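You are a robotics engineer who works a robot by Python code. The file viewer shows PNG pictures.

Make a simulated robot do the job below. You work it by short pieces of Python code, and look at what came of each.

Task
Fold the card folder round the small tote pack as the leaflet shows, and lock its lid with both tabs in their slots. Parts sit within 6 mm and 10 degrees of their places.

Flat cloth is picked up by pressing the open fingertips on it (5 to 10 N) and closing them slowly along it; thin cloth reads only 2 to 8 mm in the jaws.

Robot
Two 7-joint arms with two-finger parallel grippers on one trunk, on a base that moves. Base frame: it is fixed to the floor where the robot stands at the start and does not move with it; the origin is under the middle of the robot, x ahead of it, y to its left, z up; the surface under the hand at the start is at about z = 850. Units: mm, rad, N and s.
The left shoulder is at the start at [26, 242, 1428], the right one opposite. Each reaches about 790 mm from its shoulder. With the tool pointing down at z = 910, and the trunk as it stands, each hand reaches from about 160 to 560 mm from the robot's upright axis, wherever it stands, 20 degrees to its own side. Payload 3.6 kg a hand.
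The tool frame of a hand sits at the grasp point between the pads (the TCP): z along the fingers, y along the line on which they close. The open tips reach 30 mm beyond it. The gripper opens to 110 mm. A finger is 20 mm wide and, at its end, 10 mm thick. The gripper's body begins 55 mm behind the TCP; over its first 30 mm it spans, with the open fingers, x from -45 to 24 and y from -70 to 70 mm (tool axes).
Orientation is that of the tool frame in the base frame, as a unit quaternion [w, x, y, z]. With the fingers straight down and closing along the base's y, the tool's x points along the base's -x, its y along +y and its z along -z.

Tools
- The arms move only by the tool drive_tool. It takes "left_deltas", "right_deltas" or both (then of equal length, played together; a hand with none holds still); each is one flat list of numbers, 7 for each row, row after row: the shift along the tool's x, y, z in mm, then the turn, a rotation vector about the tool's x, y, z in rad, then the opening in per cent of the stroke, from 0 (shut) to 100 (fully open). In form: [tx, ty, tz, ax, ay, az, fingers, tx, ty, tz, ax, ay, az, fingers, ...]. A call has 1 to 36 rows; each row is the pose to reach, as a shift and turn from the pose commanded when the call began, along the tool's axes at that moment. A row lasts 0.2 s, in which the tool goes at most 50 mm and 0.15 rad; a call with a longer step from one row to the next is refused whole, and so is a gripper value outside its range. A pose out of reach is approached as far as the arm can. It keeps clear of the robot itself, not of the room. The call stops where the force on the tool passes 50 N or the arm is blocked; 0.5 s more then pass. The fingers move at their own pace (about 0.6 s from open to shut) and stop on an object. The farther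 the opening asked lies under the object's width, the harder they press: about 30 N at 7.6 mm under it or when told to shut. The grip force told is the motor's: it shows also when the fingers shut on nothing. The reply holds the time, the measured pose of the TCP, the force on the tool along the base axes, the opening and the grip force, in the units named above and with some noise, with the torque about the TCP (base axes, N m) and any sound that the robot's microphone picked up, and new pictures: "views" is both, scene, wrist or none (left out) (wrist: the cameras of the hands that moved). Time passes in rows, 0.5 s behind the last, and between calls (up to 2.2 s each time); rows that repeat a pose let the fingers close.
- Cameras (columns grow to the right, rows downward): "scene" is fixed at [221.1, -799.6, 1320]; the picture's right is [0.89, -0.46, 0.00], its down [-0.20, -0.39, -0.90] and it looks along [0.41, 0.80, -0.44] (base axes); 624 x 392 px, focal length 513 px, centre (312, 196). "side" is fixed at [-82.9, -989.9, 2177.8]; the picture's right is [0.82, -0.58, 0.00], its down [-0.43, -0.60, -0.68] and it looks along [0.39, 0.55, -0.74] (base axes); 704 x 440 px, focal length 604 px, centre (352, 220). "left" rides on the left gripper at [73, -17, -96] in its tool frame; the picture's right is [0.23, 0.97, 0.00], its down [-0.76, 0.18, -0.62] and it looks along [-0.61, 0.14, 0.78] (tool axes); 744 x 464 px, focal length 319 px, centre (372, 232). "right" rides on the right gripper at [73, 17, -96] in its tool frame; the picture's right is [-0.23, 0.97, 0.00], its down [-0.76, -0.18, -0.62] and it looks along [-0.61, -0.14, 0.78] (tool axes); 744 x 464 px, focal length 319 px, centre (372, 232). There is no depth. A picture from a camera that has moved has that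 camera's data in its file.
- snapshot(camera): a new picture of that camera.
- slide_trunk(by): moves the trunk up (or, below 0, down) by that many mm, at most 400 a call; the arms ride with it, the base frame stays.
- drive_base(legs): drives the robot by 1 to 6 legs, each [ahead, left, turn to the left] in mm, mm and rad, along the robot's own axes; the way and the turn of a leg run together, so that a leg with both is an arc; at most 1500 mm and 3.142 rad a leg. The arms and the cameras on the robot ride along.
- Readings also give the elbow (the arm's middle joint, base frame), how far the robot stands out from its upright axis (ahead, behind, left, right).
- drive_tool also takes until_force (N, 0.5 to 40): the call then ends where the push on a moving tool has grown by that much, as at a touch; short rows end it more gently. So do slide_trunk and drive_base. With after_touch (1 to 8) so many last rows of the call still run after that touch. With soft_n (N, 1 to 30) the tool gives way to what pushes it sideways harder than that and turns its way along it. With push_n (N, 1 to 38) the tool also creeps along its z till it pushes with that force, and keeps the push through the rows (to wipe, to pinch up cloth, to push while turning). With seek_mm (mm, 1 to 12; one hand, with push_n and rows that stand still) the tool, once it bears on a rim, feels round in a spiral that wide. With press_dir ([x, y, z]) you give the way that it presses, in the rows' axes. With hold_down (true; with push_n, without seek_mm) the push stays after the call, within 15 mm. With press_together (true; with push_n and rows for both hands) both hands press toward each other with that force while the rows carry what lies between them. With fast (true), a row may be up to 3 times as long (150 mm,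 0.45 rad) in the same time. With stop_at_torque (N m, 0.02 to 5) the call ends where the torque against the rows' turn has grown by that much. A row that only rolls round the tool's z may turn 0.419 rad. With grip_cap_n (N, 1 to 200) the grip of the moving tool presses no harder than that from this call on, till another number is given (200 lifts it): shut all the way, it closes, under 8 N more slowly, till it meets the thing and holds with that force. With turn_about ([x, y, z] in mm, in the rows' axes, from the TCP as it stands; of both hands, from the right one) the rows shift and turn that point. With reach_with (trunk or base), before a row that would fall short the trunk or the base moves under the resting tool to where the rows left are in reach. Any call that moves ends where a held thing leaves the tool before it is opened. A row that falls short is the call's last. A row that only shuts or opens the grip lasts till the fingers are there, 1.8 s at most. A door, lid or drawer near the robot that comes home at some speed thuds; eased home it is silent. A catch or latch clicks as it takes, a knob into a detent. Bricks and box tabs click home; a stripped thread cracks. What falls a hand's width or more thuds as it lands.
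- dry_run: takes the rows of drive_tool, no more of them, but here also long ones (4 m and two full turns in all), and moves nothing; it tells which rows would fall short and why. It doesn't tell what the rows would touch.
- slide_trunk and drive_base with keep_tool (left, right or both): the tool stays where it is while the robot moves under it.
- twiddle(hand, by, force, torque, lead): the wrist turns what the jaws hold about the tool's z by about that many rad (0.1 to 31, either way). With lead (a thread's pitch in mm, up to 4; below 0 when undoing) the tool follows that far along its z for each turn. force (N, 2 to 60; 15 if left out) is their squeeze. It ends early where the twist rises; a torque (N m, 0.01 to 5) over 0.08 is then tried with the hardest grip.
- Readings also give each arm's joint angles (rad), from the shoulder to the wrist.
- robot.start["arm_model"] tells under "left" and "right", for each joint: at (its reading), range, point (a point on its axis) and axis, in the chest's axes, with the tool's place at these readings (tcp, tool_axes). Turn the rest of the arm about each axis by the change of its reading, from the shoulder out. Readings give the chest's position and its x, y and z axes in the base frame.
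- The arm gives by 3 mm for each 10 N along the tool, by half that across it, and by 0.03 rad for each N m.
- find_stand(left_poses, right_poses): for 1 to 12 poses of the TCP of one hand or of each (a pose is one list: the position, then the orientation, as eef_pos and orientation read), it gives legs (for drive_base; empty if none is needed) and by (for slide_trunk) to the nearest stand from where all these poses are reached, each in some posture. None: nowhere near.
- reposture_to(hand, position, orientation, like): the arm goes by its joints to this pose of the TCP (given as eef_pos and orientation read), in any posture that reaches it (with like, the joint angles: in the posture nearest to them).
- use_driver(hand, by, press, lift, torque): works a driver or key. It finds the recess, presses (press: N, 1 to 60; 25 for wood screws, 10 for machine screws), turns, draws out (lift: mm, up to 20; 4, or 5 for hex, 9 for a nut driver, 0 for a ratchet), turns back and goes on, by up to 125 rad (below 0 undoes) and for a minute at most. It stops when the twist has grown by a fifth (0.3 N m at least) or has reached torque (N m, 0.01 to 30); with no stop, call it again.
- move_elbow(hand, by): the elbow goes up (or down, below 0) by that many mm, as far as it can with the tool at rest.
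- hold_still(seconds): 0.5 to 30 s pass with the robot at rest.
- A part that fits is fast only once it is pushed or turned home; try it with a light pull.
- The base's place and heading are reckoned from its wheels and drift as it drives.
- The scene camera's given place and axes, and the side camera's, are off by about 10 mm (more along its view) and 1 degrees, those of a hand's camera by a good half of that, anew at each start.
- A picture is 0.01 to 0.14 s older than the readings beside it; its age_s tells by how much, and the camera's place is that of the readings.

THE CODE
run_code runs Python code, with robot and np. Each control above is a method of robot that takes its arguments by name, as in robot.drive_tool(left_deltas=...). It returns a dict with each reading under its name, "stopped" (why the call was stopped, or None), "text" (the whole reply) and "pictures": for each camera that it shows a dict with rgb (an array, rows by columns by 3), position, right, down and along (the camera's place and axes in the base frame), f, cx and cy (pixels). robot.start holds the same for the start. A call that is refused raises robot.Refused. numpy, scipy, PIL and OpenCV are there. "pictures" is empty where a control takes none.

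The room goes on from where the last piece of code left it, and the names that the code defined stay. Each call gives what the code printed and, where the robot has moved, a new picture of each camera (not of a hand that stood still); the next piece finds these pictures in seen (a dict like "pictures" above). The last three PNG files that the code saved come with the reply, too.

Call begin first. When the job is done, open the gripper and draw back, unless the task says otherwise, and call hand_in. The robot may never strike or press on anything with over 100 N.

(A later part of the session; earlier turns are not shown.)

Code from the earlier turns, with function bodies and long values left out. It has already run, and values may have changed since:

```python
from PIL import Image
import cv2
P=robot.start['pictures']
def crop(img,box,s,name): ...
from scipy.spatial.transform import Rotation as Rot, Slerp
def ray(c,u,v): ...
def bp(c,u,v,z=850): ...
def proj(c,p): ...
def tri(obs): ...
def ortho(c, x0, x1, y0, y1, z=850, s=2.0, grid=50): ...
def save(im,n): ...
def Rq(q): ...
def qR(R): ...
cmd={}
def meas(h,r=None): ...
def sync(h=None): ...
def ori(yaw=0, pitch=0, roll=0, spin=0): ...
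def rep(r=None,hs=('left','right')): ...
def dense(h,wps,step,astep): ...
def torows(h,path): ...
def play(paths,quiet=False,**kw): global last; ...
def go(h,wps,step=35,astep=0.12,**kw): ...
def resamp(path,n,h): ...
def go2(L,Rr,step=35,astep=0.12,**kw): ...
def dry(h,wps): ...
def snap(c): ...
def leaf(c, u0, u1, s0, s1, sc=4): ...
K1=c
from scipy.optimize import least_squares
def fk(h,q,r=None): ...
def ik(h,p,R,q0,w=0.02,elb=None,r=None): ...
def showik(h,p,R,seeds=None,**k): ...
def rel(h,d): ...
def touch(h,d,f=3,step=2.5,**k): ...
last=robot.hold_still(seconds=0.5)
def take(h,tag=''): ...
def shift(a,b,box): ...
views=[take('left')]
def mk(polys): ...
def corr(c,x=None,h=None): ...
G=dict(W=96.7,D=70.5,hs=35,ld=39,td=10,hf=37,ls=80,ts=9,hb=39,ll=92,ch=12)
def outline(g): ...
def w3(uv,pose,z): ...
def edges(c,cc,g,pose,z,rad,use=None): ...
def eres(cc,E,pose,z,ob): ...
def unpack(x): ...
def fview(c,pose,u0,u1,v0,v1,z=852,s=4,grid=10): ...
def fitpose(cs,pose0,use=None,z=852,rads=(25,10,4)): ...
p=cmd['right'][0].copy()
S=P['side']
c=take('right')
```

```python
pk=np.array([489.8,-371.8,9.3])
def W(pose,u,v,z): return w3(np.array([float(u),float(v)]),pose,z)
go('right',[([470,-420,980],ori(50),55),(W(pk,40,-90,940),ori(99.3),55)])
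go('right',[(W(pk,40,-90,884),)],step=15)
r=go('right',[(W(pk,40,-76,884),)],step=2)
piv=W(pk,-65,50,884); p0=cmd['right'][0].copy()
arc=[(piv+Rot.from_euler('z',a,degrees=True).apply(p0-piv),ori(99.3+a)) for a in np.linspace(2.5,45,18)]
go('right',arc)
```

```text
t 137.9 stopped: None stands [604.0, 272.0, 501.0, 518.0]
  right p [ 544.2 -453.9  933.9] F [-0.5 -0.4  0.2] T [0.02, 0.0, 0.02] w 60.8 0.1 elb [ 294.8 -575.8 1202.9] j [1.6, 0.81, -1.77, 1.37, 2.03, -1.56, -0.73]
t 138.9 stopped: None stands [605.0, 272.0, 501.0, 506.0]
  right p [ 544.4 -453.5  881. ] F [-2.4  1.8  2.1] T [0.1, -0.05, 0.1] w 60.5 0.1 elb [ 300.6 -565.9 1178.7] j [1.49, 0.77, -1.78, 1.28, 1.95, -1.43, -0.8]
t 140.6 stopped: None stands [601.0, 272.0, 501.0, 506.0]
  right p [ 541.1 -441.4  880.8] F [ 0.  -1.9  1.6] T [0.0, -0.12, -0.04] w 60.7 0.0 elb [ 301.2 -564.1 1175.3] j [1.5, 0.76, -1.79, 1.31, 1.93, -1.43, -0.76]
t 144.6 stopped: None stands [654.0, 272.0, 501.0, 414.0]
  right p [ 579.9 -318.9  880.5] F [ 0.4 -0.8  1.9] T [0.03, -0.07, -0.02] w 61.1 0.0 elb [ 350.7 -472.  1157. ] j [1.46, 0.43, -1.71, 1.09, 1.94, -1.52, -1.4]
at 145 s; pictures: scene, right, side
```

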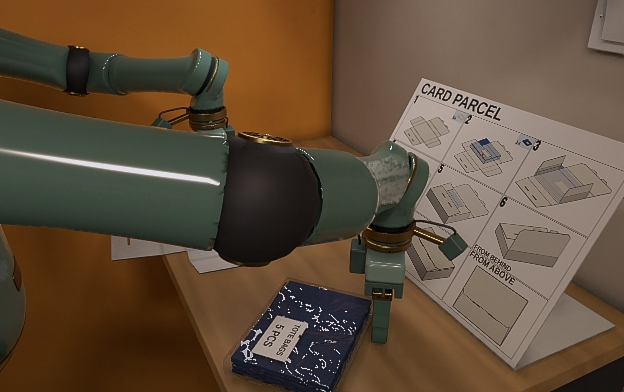

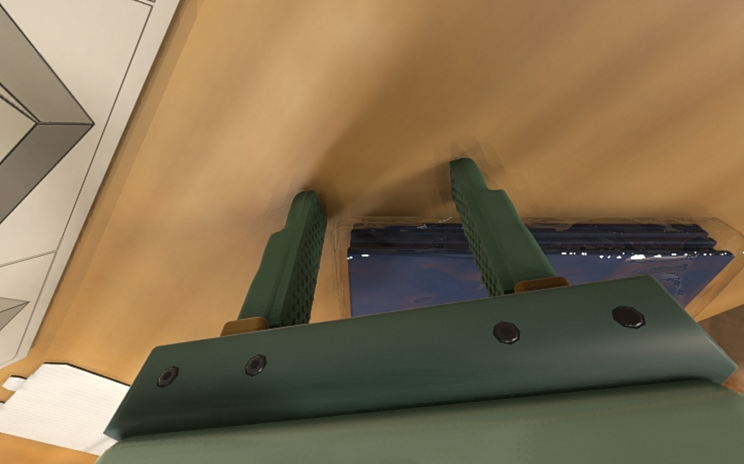

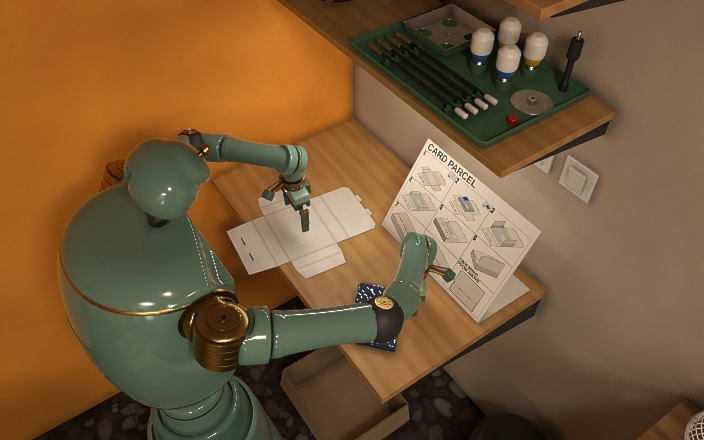

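```python
def settle(*hs):
    global last
    last=robot.hold_still(seconds=0.5)
    for h in hs or ('left','right'): sync(h)
go('right',[(rel('right',[4,-6,0]),),(rel('right',[4,-6,70]),),([470,-380,1000],ori(70))],quiet=True); settle()
c=take('right'); save(ortho(corr(c),330,620,-480,-200,z=879,s=3,grid=20),'a.png')
```

```text
at 148 s; pictures: scene, right, side, a.png
```

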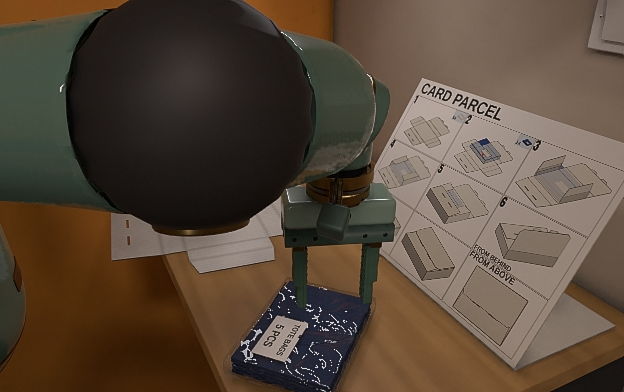

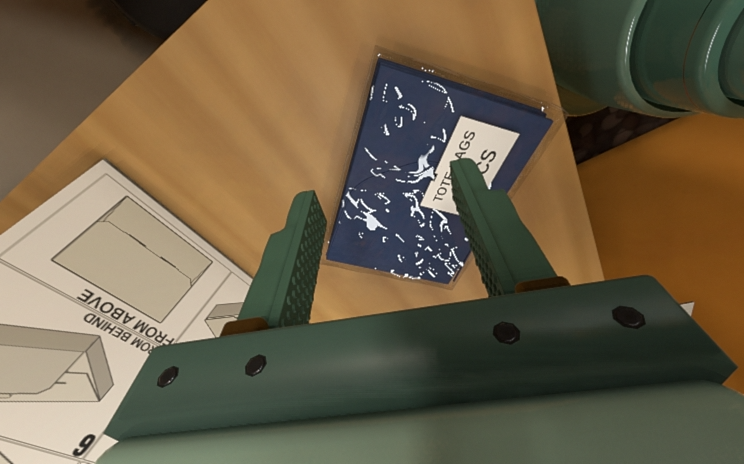

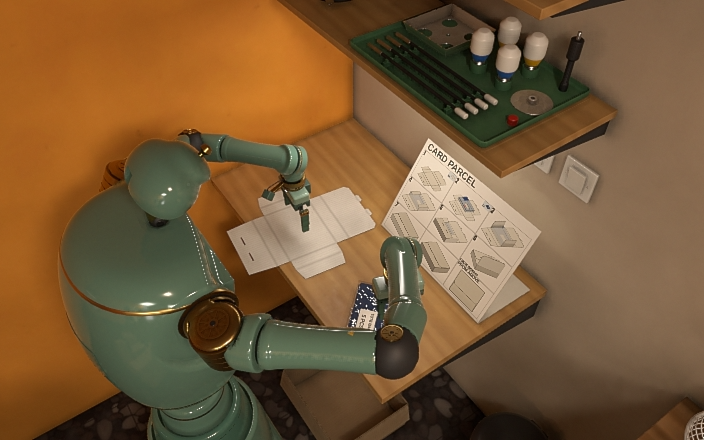

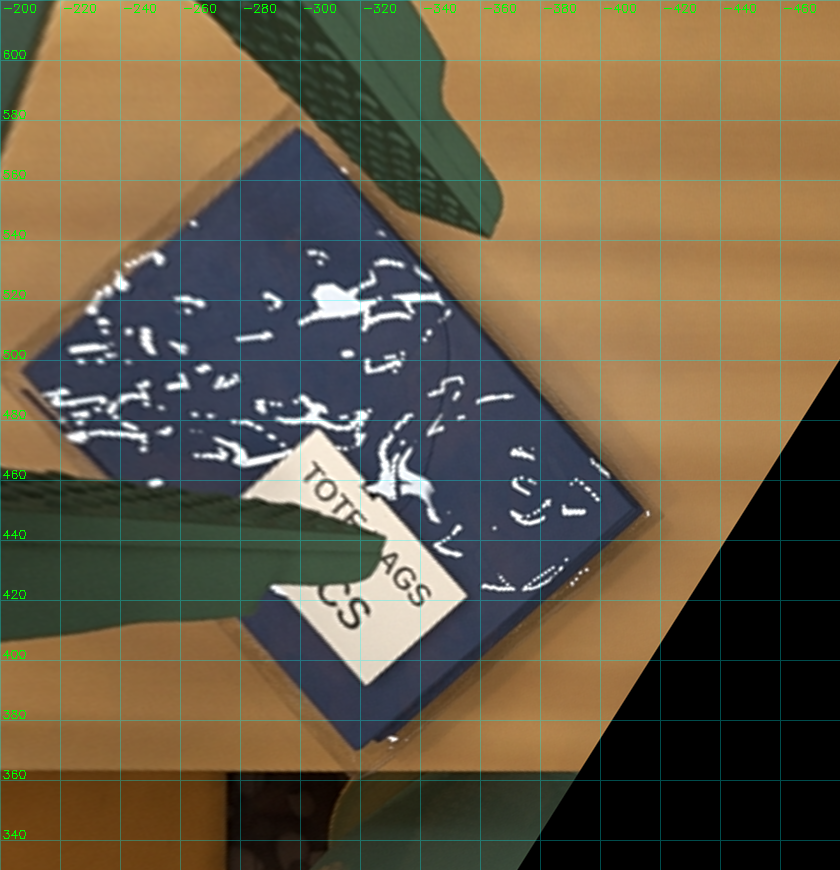

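```python
pk=np.array([474,-309.5,41.8])
go('right',[([420,-320,980],ori(0),0),(W(pk,-65,90,940),ori(-48),0)],quiet=True); settle('right')
go('right',[(W(pk,-65,90,886),)],step=15,quiet=True)
go('right',[(W(pk,-65,77,886),)],step=3,quiet=True)
piv=W(pk,65,-20,886); p0=cmd['right'][0].copy()
go('right',[(piv+Rot.from_euler('z',a,degrees=True).apply(p0-piv),ori(-48+a)) for a in np.linspace(2.5,42,17)])
go('right',[(rel('right',[-8,0,0]),),(rel('right',[-8,0,70]),),([450,-370,1020],ori(0),100)],quiet=True); settle()
c=take('right'); save(ortho(corr(c),380,620,-500,-220,z=879,s=3,grid=20),'a.png')
```

```text
t 159.0 stopped: None stands [523.0, 272.0, 501.0, 548.0]
  right p [ 425.9 -399.1  887.6] F [1.1 0.4 0. ] T [-0.02, 0.0, -0.02] w 0.0 22.4 elb [ 274.9 -595.9 1220.9] j [1.74, 0.9, -2.14, 1.91, 1.76, -1.25, 1.5]
at 161 s; pictures: scene, right, side, a.png
```

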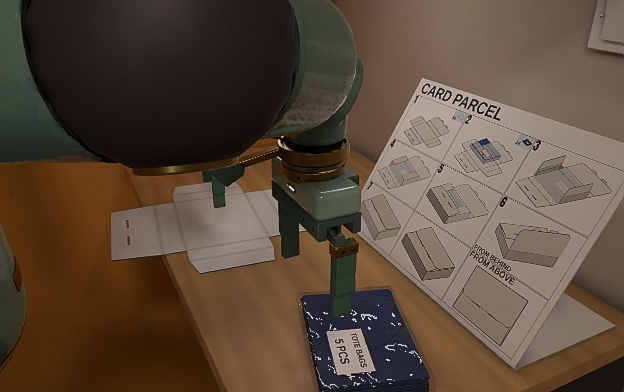

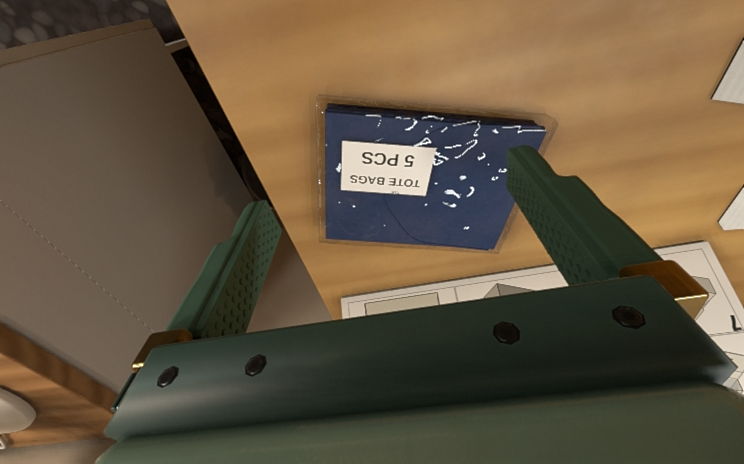

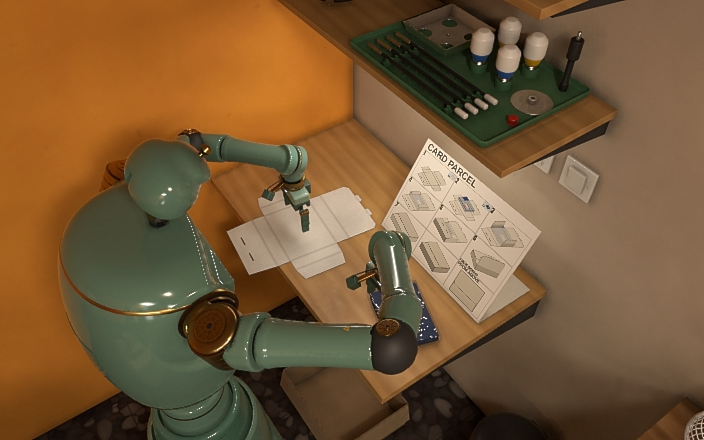

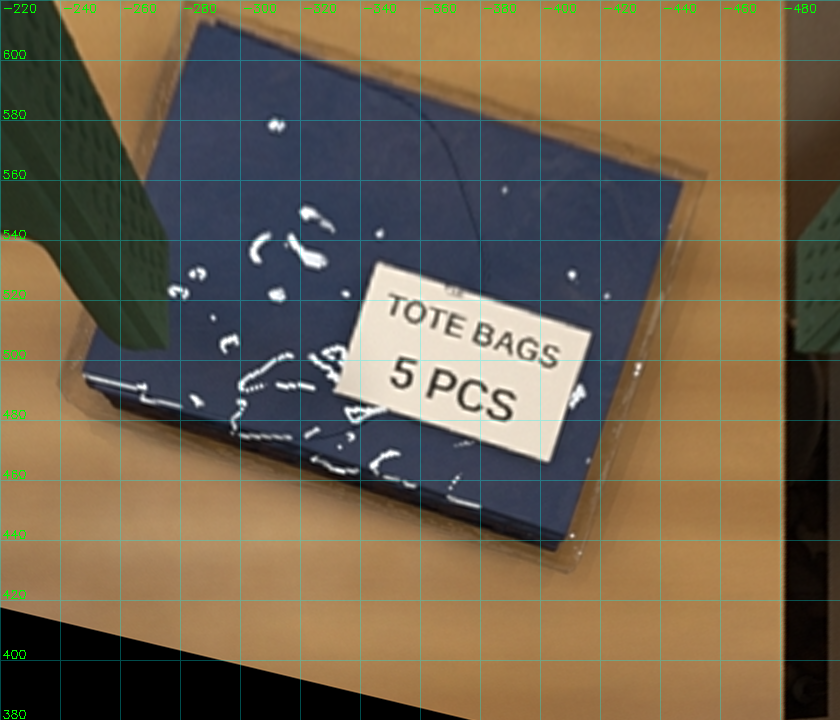

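```python
pk=np.array([527,-348,72.])
go('right',[(W(pk,0,-90,950),ori(-18),100)],quiet=True); settle('right')
go('right',[(W(pk,0,-90,886),)],step=15,quiet=True)
go('right',[(W(pk,0,-77,886),),([575,-378,886],ori(-8)),([545,-378,886],ori(0)),([530,-378,886],ori(0))],step=4)
go('right',[(rel('right',[8,0,0]),),(rel('right',[8,0,70]),),([420,-370,1020],ori(0),100)],quiet=True); settle()
c=take('right'); save(ortho(corr(c),350,560,-500,-220,z=879,s=3,grid=20),'a.png')
```

```text
t 169.8 stopped: None stands [586.0, 272.0, 501.0, 485.0]
  right p [ 529.1 -375.4  885.7] F [ 0.6 -0.5 -0.9] T [0.0, 0.01, -0.01] w 109.9 0.1 elb [ 323.8 -534.8 1209.4] j [1.66, 0.64, -2.04, 1.43, 1.98, -1.29, 1.15]
at 172 s; pictures: scene, right, side, a.png
```

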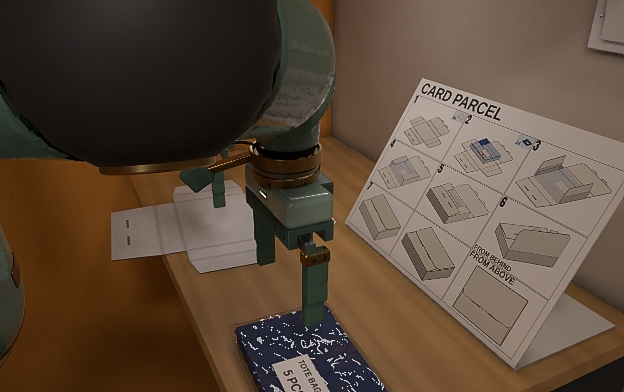

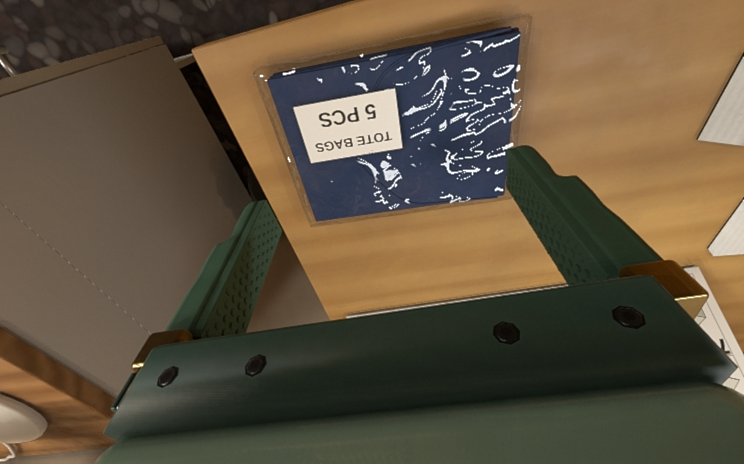

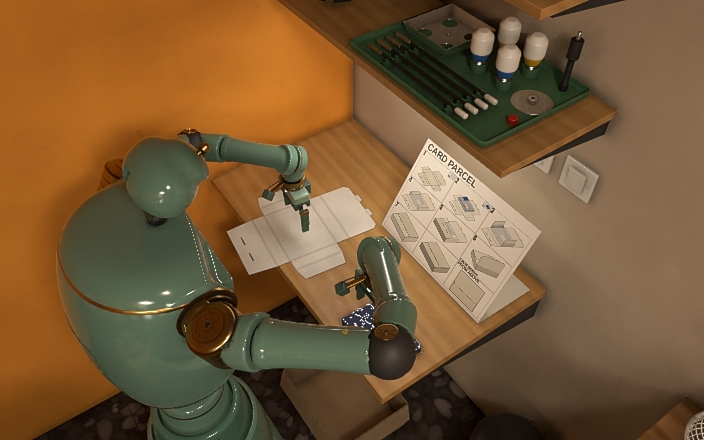

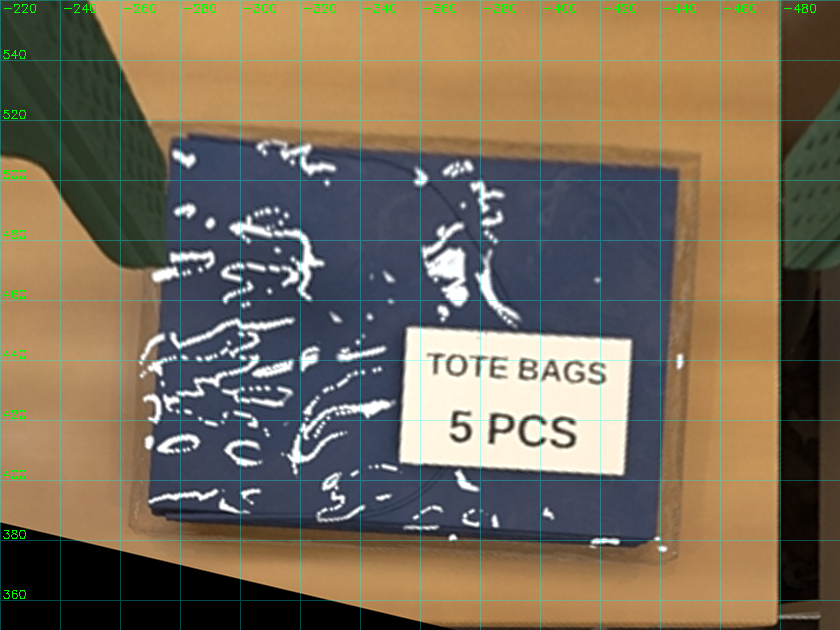

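```python
settle()
go('left',[([475,76,910],ori(-7),100),([475,76,889],)],quiet=True)
touch('left',[0,0,-20],step=1.5,quiet=True)
z=cmd['left'][0][2]
go('left',[([475,76,z],)]*6+[([450,70,z],ori(-3))],step=2,astep=0.005,push_n=11)
z=cmd['left'][0][2]
go('left',[([448,-20,z],ori(0))],step=3,push_n=11)
go('left',[(rel('left',[0,0,90]),)],quiet=True); settle()
c=take('left'); pose=fitpose([c],[452,-10,-2])
```

```text
resync left miss [-2.3  0.4  0.3] 0.004
t 180.3 stopped: None stands [507.0, 272.0, 495.0, 544.0]
  left p [452.3  69.6 881.4] F [ 3.2  1.7 10.3] T [-0.15, -0.02, -0.07] w 109.8 0.1 elb [ 266.4  291.5 1081.1] j [1.02, 0.7, -1.2, 1.77, 1.69, -1.93, 1.54]
resync left miss [ 1.4 -0.3  0.5] 0.007
t 186.8 stopped: None stands [502.0, 272.0, 429.0, 544.0]
  left p [446.6 -19.7 880.9] F [-0.4  3.5  9.3] T [-0.03, 0.0, -0.22] w 109.7 0.0 elb [ 301.3  231.6 1076.2] j [1.08, 0.48, -1.29, 1.7, 1.69, -1.97, 1.79]
pose [454.36, 4.81, -1.96] n [99] med res 0.28
at 188 s; pictures: scene, left, side
```

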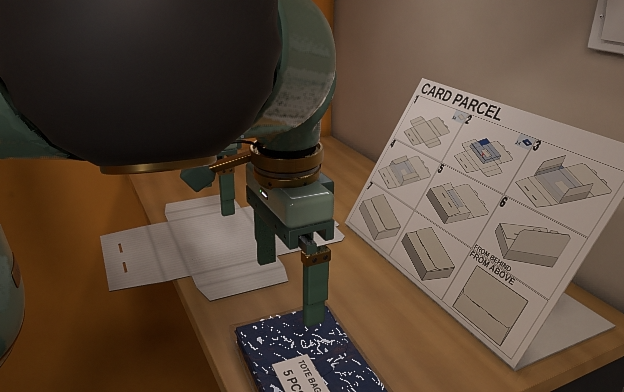

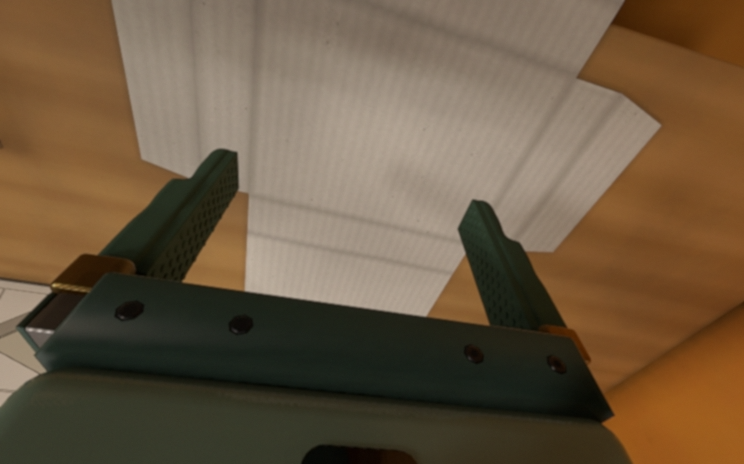

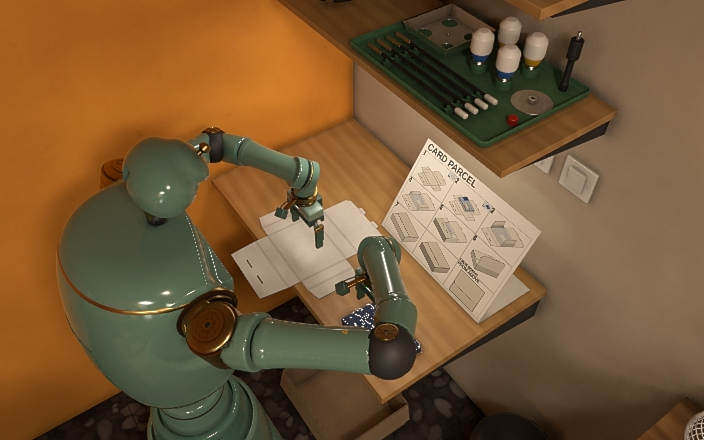

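```python
go('left',[(W(pose,0,25,920),ori(-92),80),(W(pose,0,25,889),)],quiet=True)
touch('left',[0,0,-20],step=1.5,quiet=True)
p=cmd['left'][0].copy()
go('left',[(p,)]*8,push_n=14,hold_down=True)
go('right',[([450,-260,960],ori(88),0),(W(pose,0,-195,900),),(W(pose,0,-195,888),)],quiet=True)
touch('right',[0,0,-15],f=2.5,step=1)
go('right',[(rel('right',[0,0,0.6]),)]*2)
```

```text
resync left miss [-0.1  0.   0.2] 0.0
t 195.5 stopped: None stands [515.0, 272.0, 451.0, 544.0]
  left p [454.6  30.  881.3] F [-1.1  0.4 15.9] T [0.06, 0.05, 0.01] w 87.7 0.1 elb [ 269.1  245.9 1040.8] j [0.89, 0.52, -1.01, 1.72, 1.67, -2.16, 0.08]
resync right miss [ 0.1 -1.6 -8.1] 0.004
t 203.0 stopped: stopped in row 12 (right hand): the force on the tool changed by as much as was asked; the commanded pose now lies on the row's line, as far along as the tool got stands [515.0, 272.0, 451.0, 385.0]
  right p [ 447.6 -188.5  881.1] F [-0.5  0.1  1.1] T [0.0, 0.03, -0.02] w 0.0 23.3 elb [ 356.2 -445.2 1169. ] j [1.5, 0.33, -1.86, 1.6, 1.81, -1.47, 0.22]
t 203.8 stopped: None stands [515.0, 272.0, 451.0, 385.0]
  right p [ 448.2 -189.2  880.6] F [0.4 0.4 0. ] T [0.0, 0.02, 0.01] w 0.0 23.6 elb [ 356.2 -445.2 1169. ] j [1.51, 0.33, -1.86, 1.61, 1.81, -1.47, 0.22]
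at 204 s; pictures: scene, right, left, side
```

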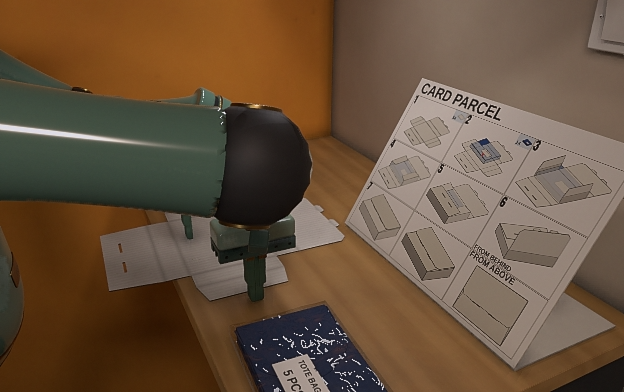

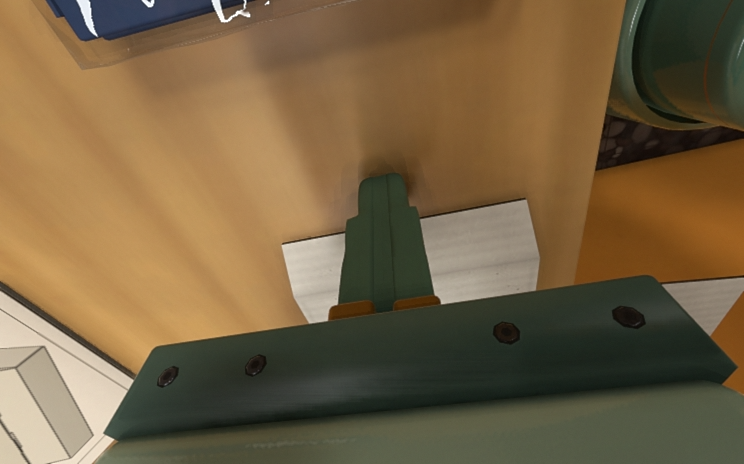

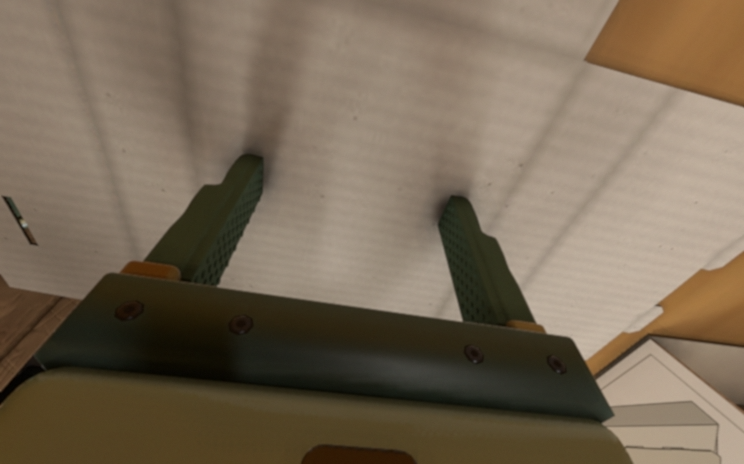

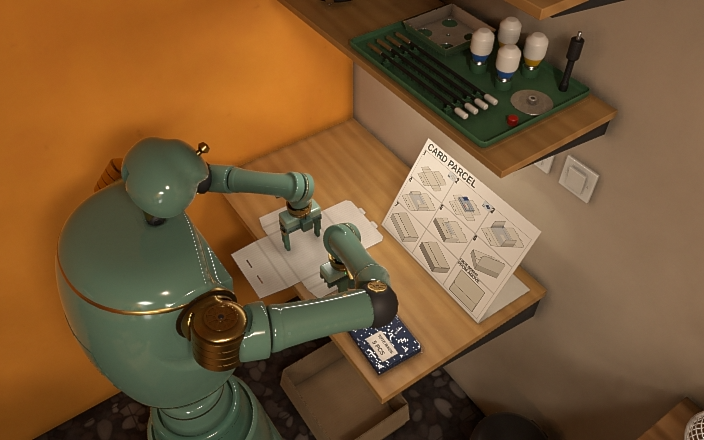

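```python
touch('right',[0,0,-5],f=5,step=0.4)
last=robot.hold_still(seconds=0.5); rep(hs=['right'])
```

```text
resync right miss [-1.2 -0.2 -2.9] 0.0
t 205.9 stopped: stopped in row 8 (right hand): the force on the tool changed by as much as was asked; the commanded pose now lies on the row's line, as far along as the tool got stands [515.0, 272.0, 451.0, 385.0]
  right p [ 448.8 -188.3  879.6] F [ 0.2 -0.1  0.4] T [0.03, -0.01, 0.01] w 0.0 22.7 elb [ 356.2 -445.2 1169. ] j [1.5, 0.33, -1.86, 1.6, 1.81, -1.47, 0.22]
t 206.4 stopped: None stands [515.0, 272.0, 451.0, 385.0]
  right p [ 448.8 -188.3  879.6] F [ 1.3  0.  -0.1] T [-0.01, 0.02, 0.01] w 0.0 23.3 elb [ 356.2 -445.2 1169. ] j [1.5, 0.33, -1.86, 1.6, 1.81, -1.47, 0.22]
at 206 s; pictures: scene, side
```

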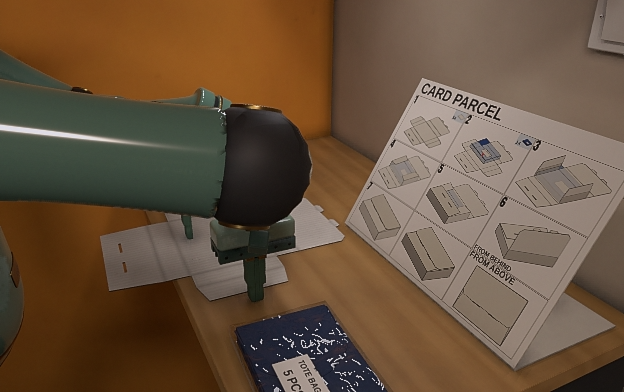

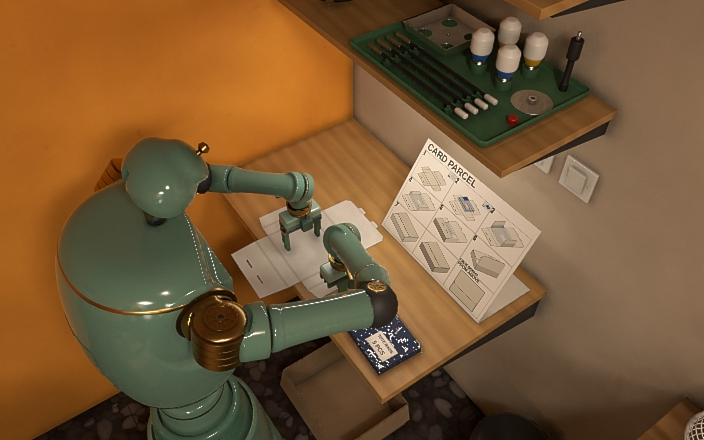

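```python
vdir=W(pose,0,1,0)-W(pose,0,0,0); udir=W(pose,1,0,0)-W(pose,0,0,0)
touch('right',vdir*14,f=5,step=0.7)
p0=cmd['right'][0].copy()
arc=[(p0+vdir*(1.0+42*(1-np.cos(a))+a*2)+[0,0,42*np.sin(a)],) for a in np.radians([0,0,1,2,4,6,8,11,14,17,20,23,26,30])]
go('right',arc)
c=take('right'); save(np.array(Image.fromarray(c['rgb'][::-1,::-1]).crop((160,100,540,330)).resize((1140,690),Image.LANCZOS)),'a.png')
```

```text
resync right miss [ 1.3  5.9 -1.2] 0.007
t 210.1 stopped: stopped in row 16 (right hand): the force on the tool changed by as much as was asked; the commanded pose now lies on the row's line, as far along as the tool got stands [515.0, 272.0, 451.0, 376.0]
  right p [ 448.  -180.2  880.8] F [-1.2 -1.9  1.3] T [-0.05, 0.04, -0.02] w 0.0 23.1 elb [ 359.2 -435.2 1168.2] j [1.5, 0.3, -1.86, 1.58, 1.82, -1.48, 0.23]
t 213.3 stopped: None stands [515.0, 272.0, 451.0, 372.0]
  right p [ 449.1 -173.8  903.2] F [0.5 0.4 0.2] T [-0.03, -0.03, -0.01] w 0.0 23.5 elb [ 363.4 -432.9 1182. ] j [1.54, 0.3, -1.84, 1.61, 1.86, -1.5, 0.26]
at 213 s; pictures: scene, right, side, a.png
```

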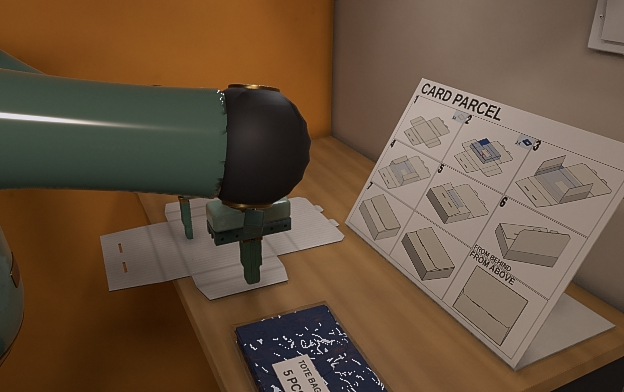

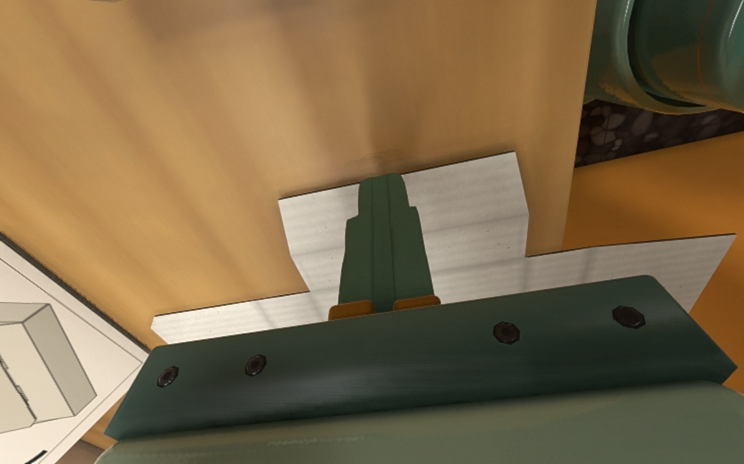

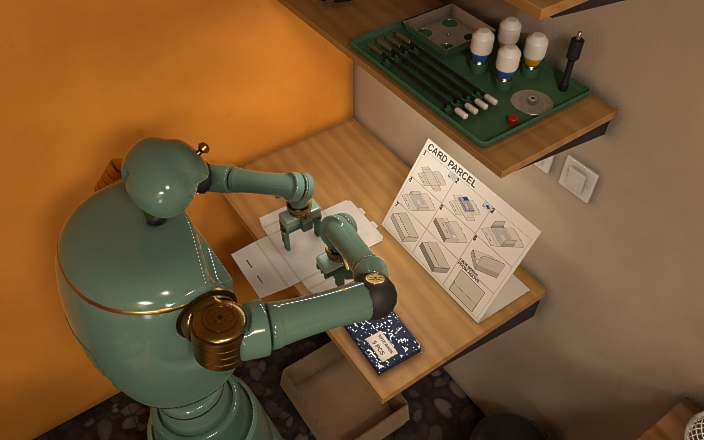

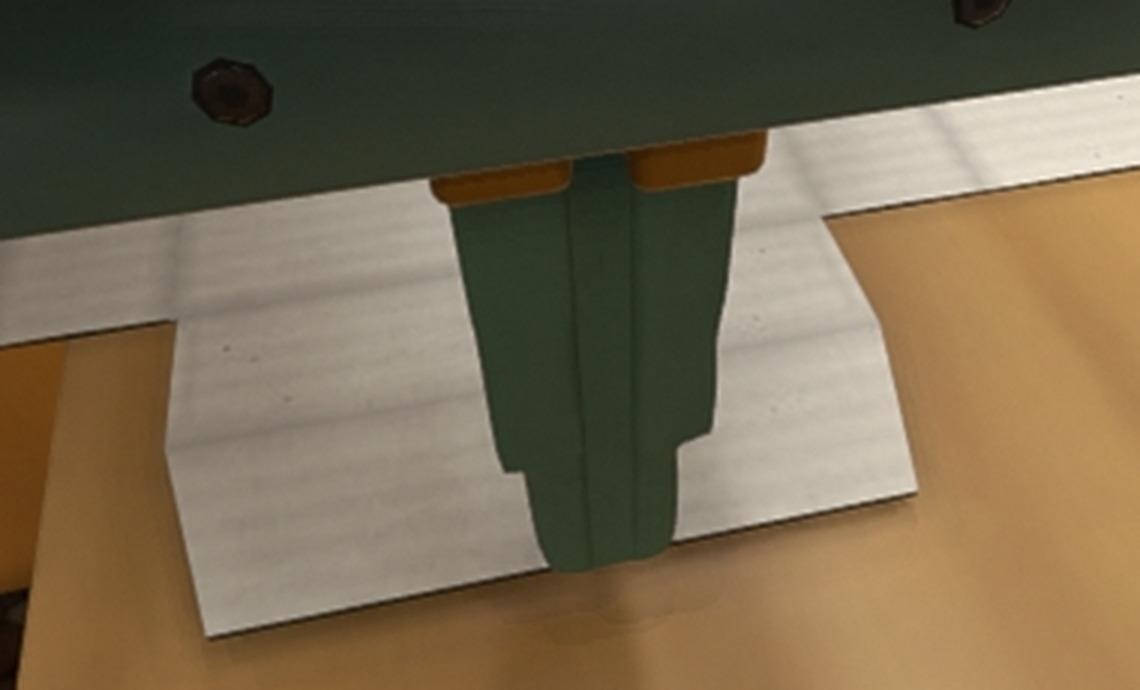

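```python
def Fm(h,s=0.6):
    global last
    last=robot.hold_still(seconds=s); return np.array(last[h+'_wrist_force'])
def mini(h,box=(160,100,540,330),s=1.5):
    c=take(h); im=Image.fromarray(c['rgb'][::-1,::-1]).crop(box); return np.array(im.resize((int(im.width*s),int(im.height*s)),Image.LANCZOS))
def tile(ims,n,name='a.png'):
    ims=list(ims)+[np.zeros_like(ims[0])]*((-len(ims))%n)
    save(np.vstack([np.hstack(ims[i:i+n]) for i in range(0,len(ims),n)]),name)
go('right',[(W(pose,0,-192,900),),(W(pose,0,-192,885),)],quiet=True)
print('free',Fm('right',1.5))
touch('right',[0,0,-10],f=5,step=0.6)
ims=[]
go('right',[(rel('right',vdir*5),)],step=1,quiet=True); print(Fm('right'),last['right_eef_pos']); ims.append(mini('right'))
for d in ([1,0],[1,0],[0.3,1.5],[0.3,1.5],[0.5,2]):
    go('right',[(rel('right',vdir*d[0]+[0,0,d[1]]),)],step=0.6,quiet=True); print(d,Fm('right'),last['right_eef_pos'],last['left_wrist_force']); ims.append(mini('right'))
tile(ims,2)
```

```text
free [-1.  -0.2 -0.2]
resync right miss [-0.2 -0.3 -6.3] 0.01
t 218.4 stopped: stopped in row 11 (right hand): the force on the tool changed by as much as was asked; the commanded pose now lies on the row's line, as far along as the tool got stands [515.0, 272.0, 451.0, 384.0]
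  right p [ 448.  -186.8  881.3] F [ 0.3 -0.2  0.7] T [-0.01, 0.03, -0.03] w 0.0 23.4 elb [ 357.5 -443.9 1170.3] j [1.5, 0.33, -1.85, 1.61, 1.8, -1.47, 0.23]
[ 0.  -0.1 -0.4] [447.0, -182.2, 879.7]
[1, 0] [-0.6  0.8  0.1] [447.9, -181.8, 879.2] [-0.7, -0.5, 14.8]
[1, 0] [ 0.1  0.4 -0.4] [448.1, -181.2, 879.2] [0.1, 0.6, 14.8]
[0.3, 1.5] [-0.3 -2.2  0.2] [447.4, -180.0, 881.4] [-0.8, 1.1, 15.0]
[0.3, 1.5] [-0.4 -2.8  0.6] [448.4, -179.6, 883.2] [-1.3, 0.6, 15.6]
[0.5, 2] [-0.3 -2.5 -0.1] [448.9, -179.6, 884.6] [0.6, 0.5, 12.2]
at 227 s; pictures: scene, right, side, a.png
```

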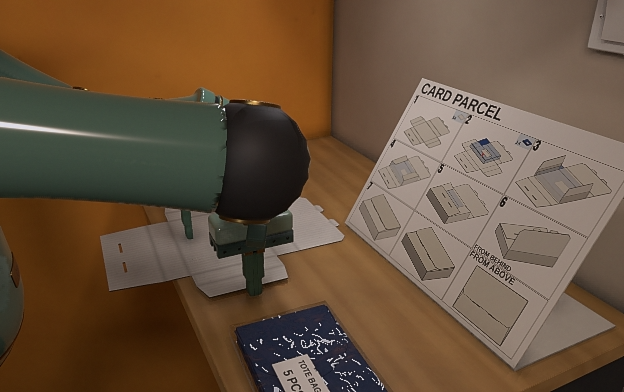

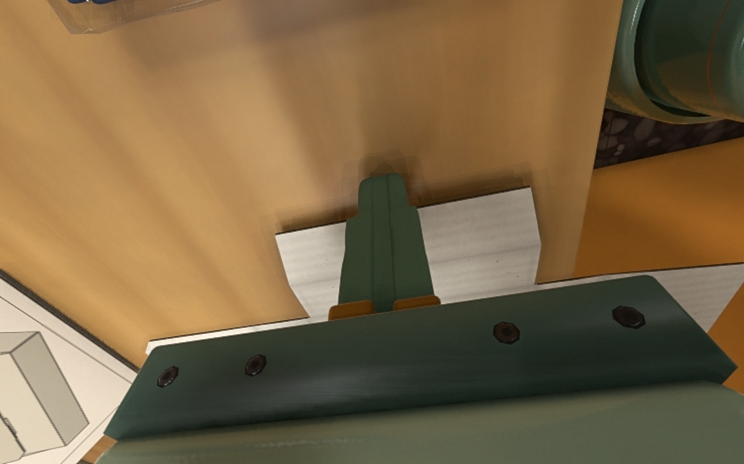

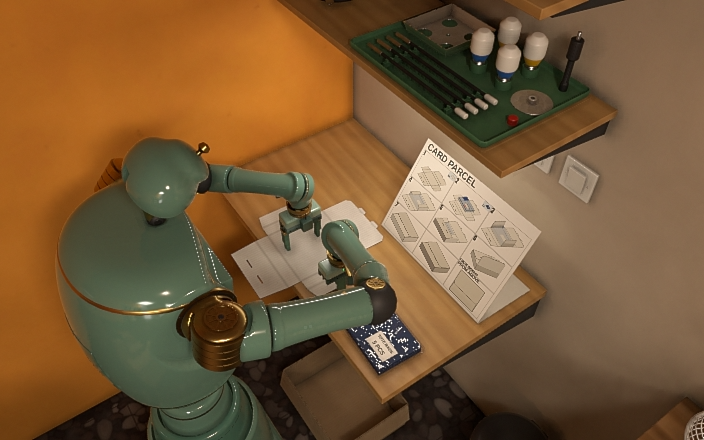

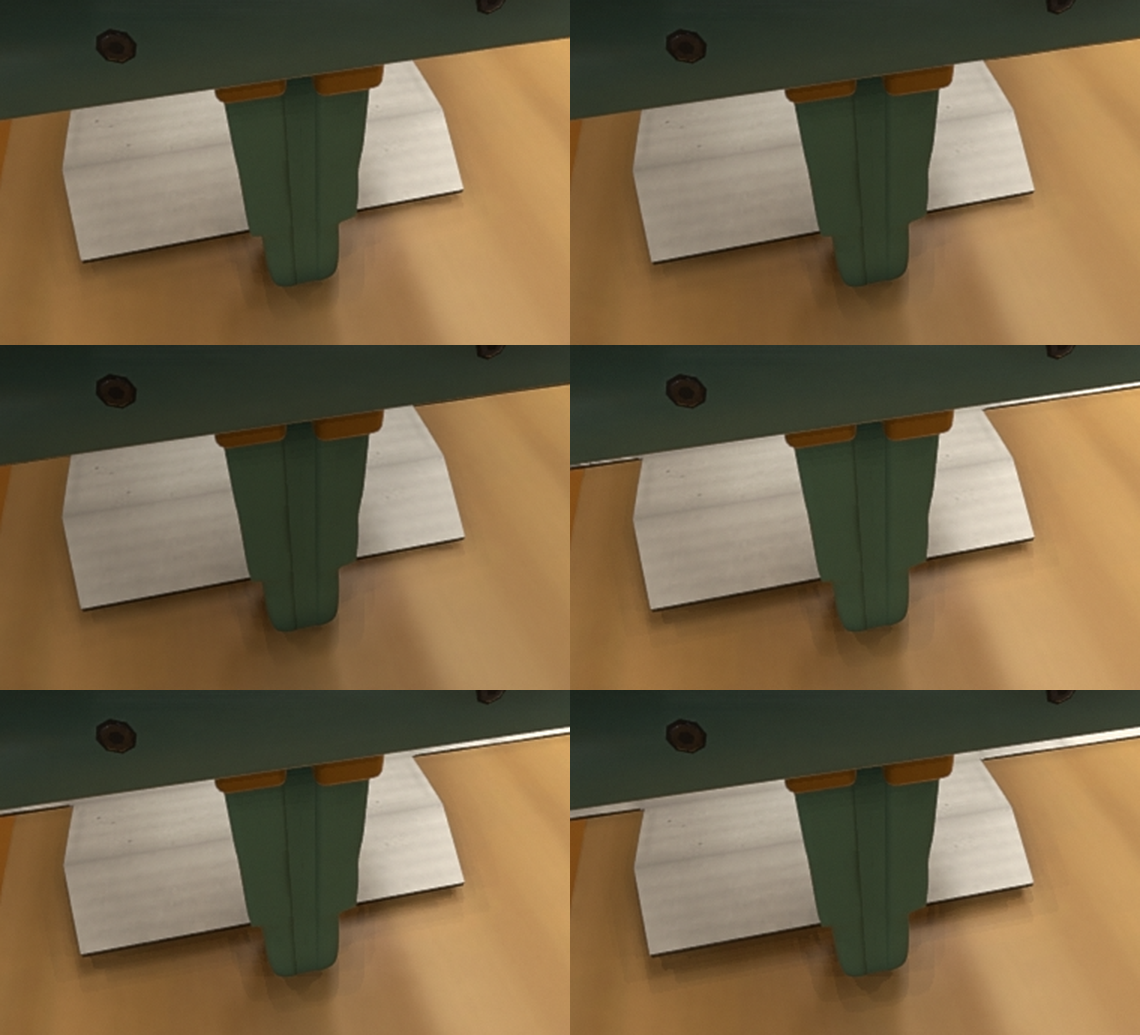

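```python
ims=[]; a0=np.radians(7)
for a in np.radians([11,16,22,29,37,46]):
    d=vdir*(42*(np.cos(a0)-np.cos(a))+0.8)+[0,0,42*(np.sin(a)-np.sin(a0))]; a0=a
    go('right',[(rel('right',d),)],step=1.5,quiet=True); print(round(np.degrees(a)),Fm('right'),last['right_eef_pos'],last['left_wrist_force']); ims.append(mini('right'))
tile(ims,2)
```

```text
11 [ 0.6 -5.6 -0.6] [449.6, -179.8, 888.0] [-1.5, 0.7, 12.6]
16 [-0.4 -7.8  0.2] [448.5, -177.7, 890.4] [-0.8, 1.8, 11.9]
22 [ 0.5 -8.5  0.8] [448.7, -176.8, 894.5] [0.1, 4.8, 12.3]
29 [-1.  -6.8  2.4] [449.7, -173.8, 900.6] [-1.2, 5.6, 13.4]
37 [-0.3 -4.4  1.7] [450.4, -168.1, 906.6] [-1.0, 5.0, 12.9]
46 [ 0.7 -2.4 -0.5] [448.4, -162.1, 910.0] [-1.8, 4.7, 14.7]
at 238 s; pictures: scene, right, side, a.png
```

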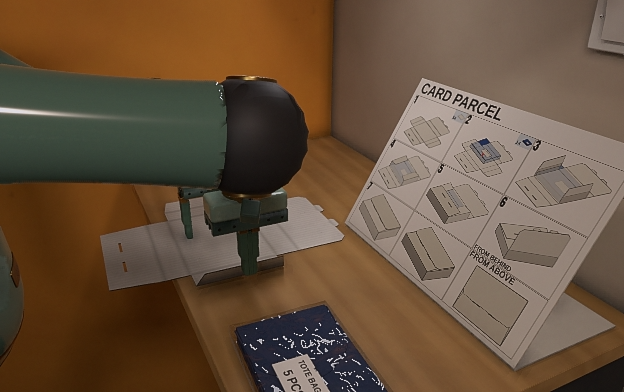

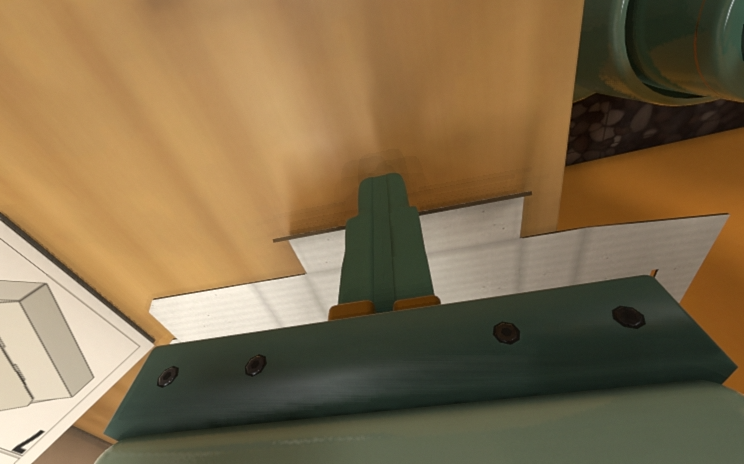

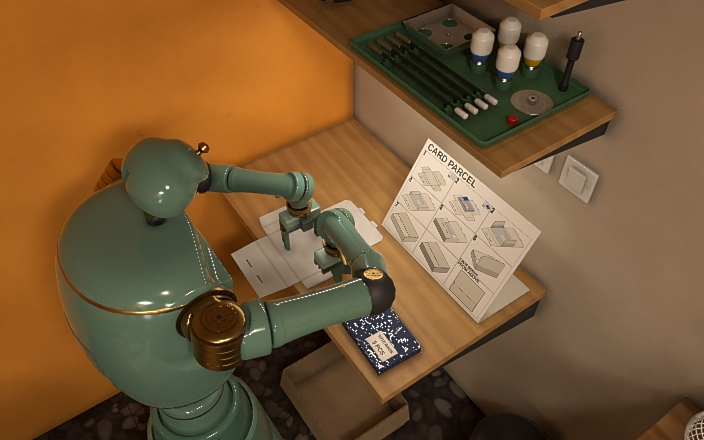

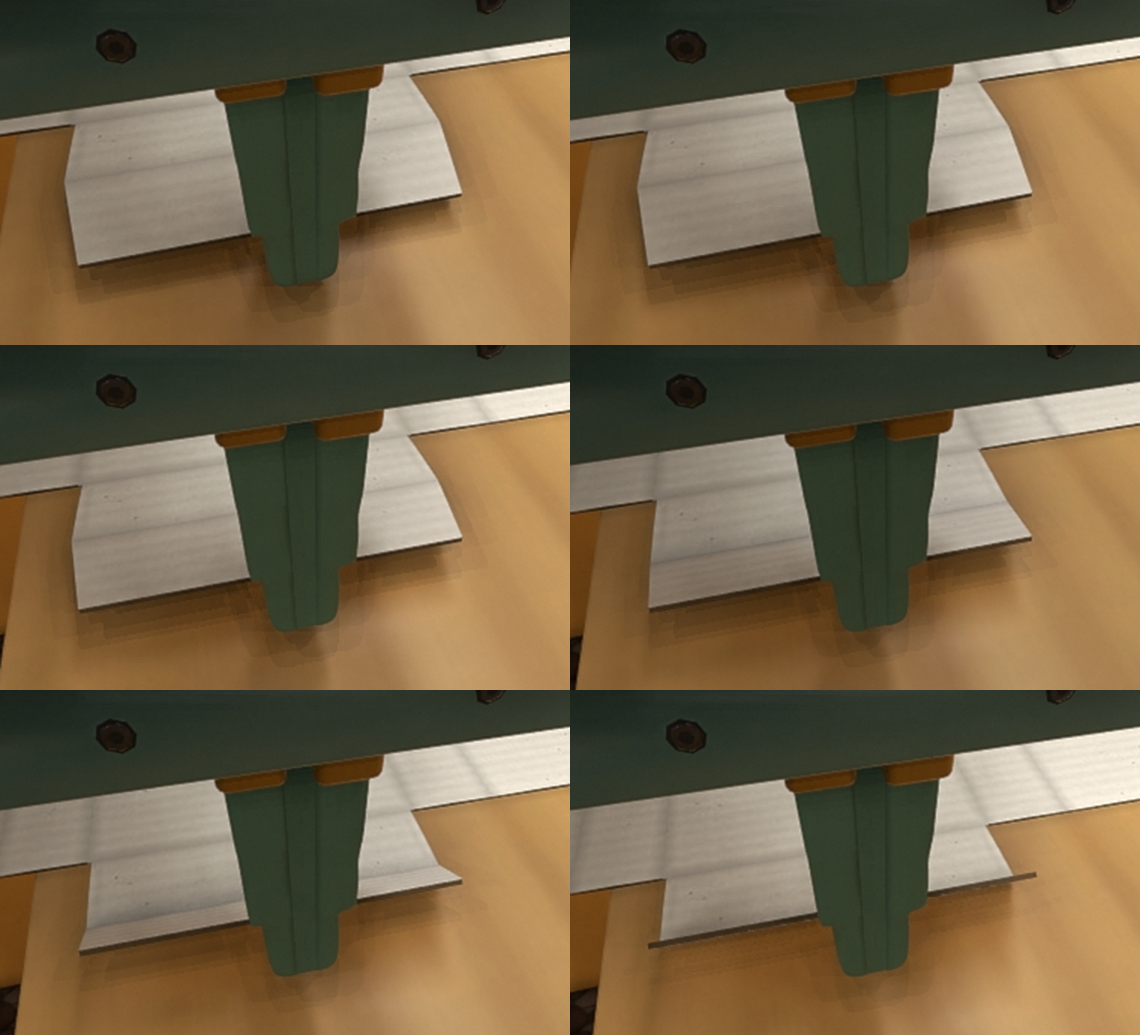

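```python
Z0=851.
def panels(pose,A):
    # A: L=(wall,dust) R=(wall,dust) F=(wall,top) B=(wall,lid,tab); degrees
    Wd,D=G['W'],73.7; out={}
    def chain(tag,o,n,t,segs,angs):
        o=np.array(o,float);a=0
        for k,(Ls,polys) in enumerate(segs):
            a+=np.radians(angs[k]); d=np.array(n)*np.cos(a)+np.array([0,0,np.sin(a)])
            for j,pl in enumerate(polys): out[f'{tag}{k}'+('' if j==0 else f'_{j}')]=np.array([o+d*s+np.array(t)*w for s,w in pl])
            o=o+d*Ls
    sq=lambda L,w:[(0,-w),(L,-w),(L,w),(0,w)]
    side=[(G['hs'],[sq(G['hs'],72)]),(G['ld'],[[(0,-72),(G['ld'],-62),(G['ld'],62),(0,72)]])]
    chain('L',[0,Wd,0],[0,1,0],[1,0,0],side,A['L']); chain('R',[0,-Wd,0],[0,-1,0],[1,0,0],side,A['R'])
    sl=lambda c:[(51.5,c-16.3),(55.3,c-16.3),(55.3,c+16.3),(51.5,c+16.3)]
    chain('F',[-D,0,0],[-1,0,0],[0,1,0],[(38.3,[sq(38.3,Wd)]),(82.3,[[(0,-Wd),(82.3,-Wd+8),(82.3,Wd-8),(0,Wd)],sl(33),sl(-33)])],A['F'])
    tb=lambda c:[(0,c-14.5),(5,c-15),(11,c-11),(11,c+11),(5,c+15),(0,c+14.5)]
    chain('B',[D,0,0],[1,0,0],[0,1,0],[(41.2,[sq(41.2,Wd)]),(94.6,[[(0,-Wd),(82.6,-Wd),(94.6,-Wd+12),(94.6,Wd-12),(82.6,Wd),(0,Wd)]]),(11,[tb(33),tb(-33)])],A['B'])
    out['base']=np.array([[-D,-Wd,0],[D,-Wd,0],[D,Wd,0],[-D,Wd,0]])
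    Rz=Rot.from_euler('z',pose[2],degrees=True)
    return {k:Rz.apply(v)+[pose[0],pose[1],Z0] for k,v in out.items()}
def overlay(c,pose,A,s=2,box=None,flip=None,keys=None):
    cc=corr(c); im=cv2.resize(c['rgb'],None,fx=s,fy=s,interpolation=cv2.INTER_CUBIC)
    if A is not None:
      for k,v in panels(pose,A).items():
        if keys and not any(k.startswith(x) for x in keys): continue
        if ((v-cc['position'])@cc['along']).min()<10: continue
        cv2.polylines(im,[np.int32((proj(cc,v)*s-.5)*16)],True,(255,0,0),1,cv2.LINE_AA,4)
    if box: im=im[int(box[1]*s):int(box[3]*s),int(box[0]*s):int(box[2]*s)]
    if flip: im=im[::-1,::-1]
    return np.ascontiguousarray(im)
A=dict(L=[0,0],R=[0,0],F=[0,0],B=[0,0,0])
go('right',[(rel('right',-vdir*30+[0,0,-5]),)],step=4,quiet=True); robot.hold_still(seconds=2)
go('right',[(rel('right',[-30,-10,40]),ori(40),100)],quiet=True); settle('right')
c=take('right'); pose=fitpose([c],pose,use=[14,15,16,17,18,19],rads=(10,4))
def fitang(obs,pose,A,free):
    # obs: (cam, panel, vertex, u, v); free: list of (side,index) or ('p',i)
    def put(x):
        B={k:list(v) for k,v in A.items()}; po=np.array(pose,float)
        for (s,i),v in zip(free,x):
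            if s=='p': po[i]=v
            else: B[s][i]=v
        return po,B
    def f(x):
        P_=panels(*put(x)); return np.concatenate([proj(corr(c),P_[k][j])-[u,v] for c,k,j,u,v in obs])
    s=least_squares(f,[pose[i] if s=='p' else A[s][i] for s,i in free]); print('fit',dict(zip(free,s.x.round(1).tolist())),'res',s.fun.round(1)); return put(s.x)
A['R']=[0,20]; save(overlay(c,pose,A,box=(200,0,744,340)),'a.png')
```

```text
pose [453.54, 7.16, -2.08] n [23] med res 0.07
at 245 s; pictures: scene, right, side, a.png
```

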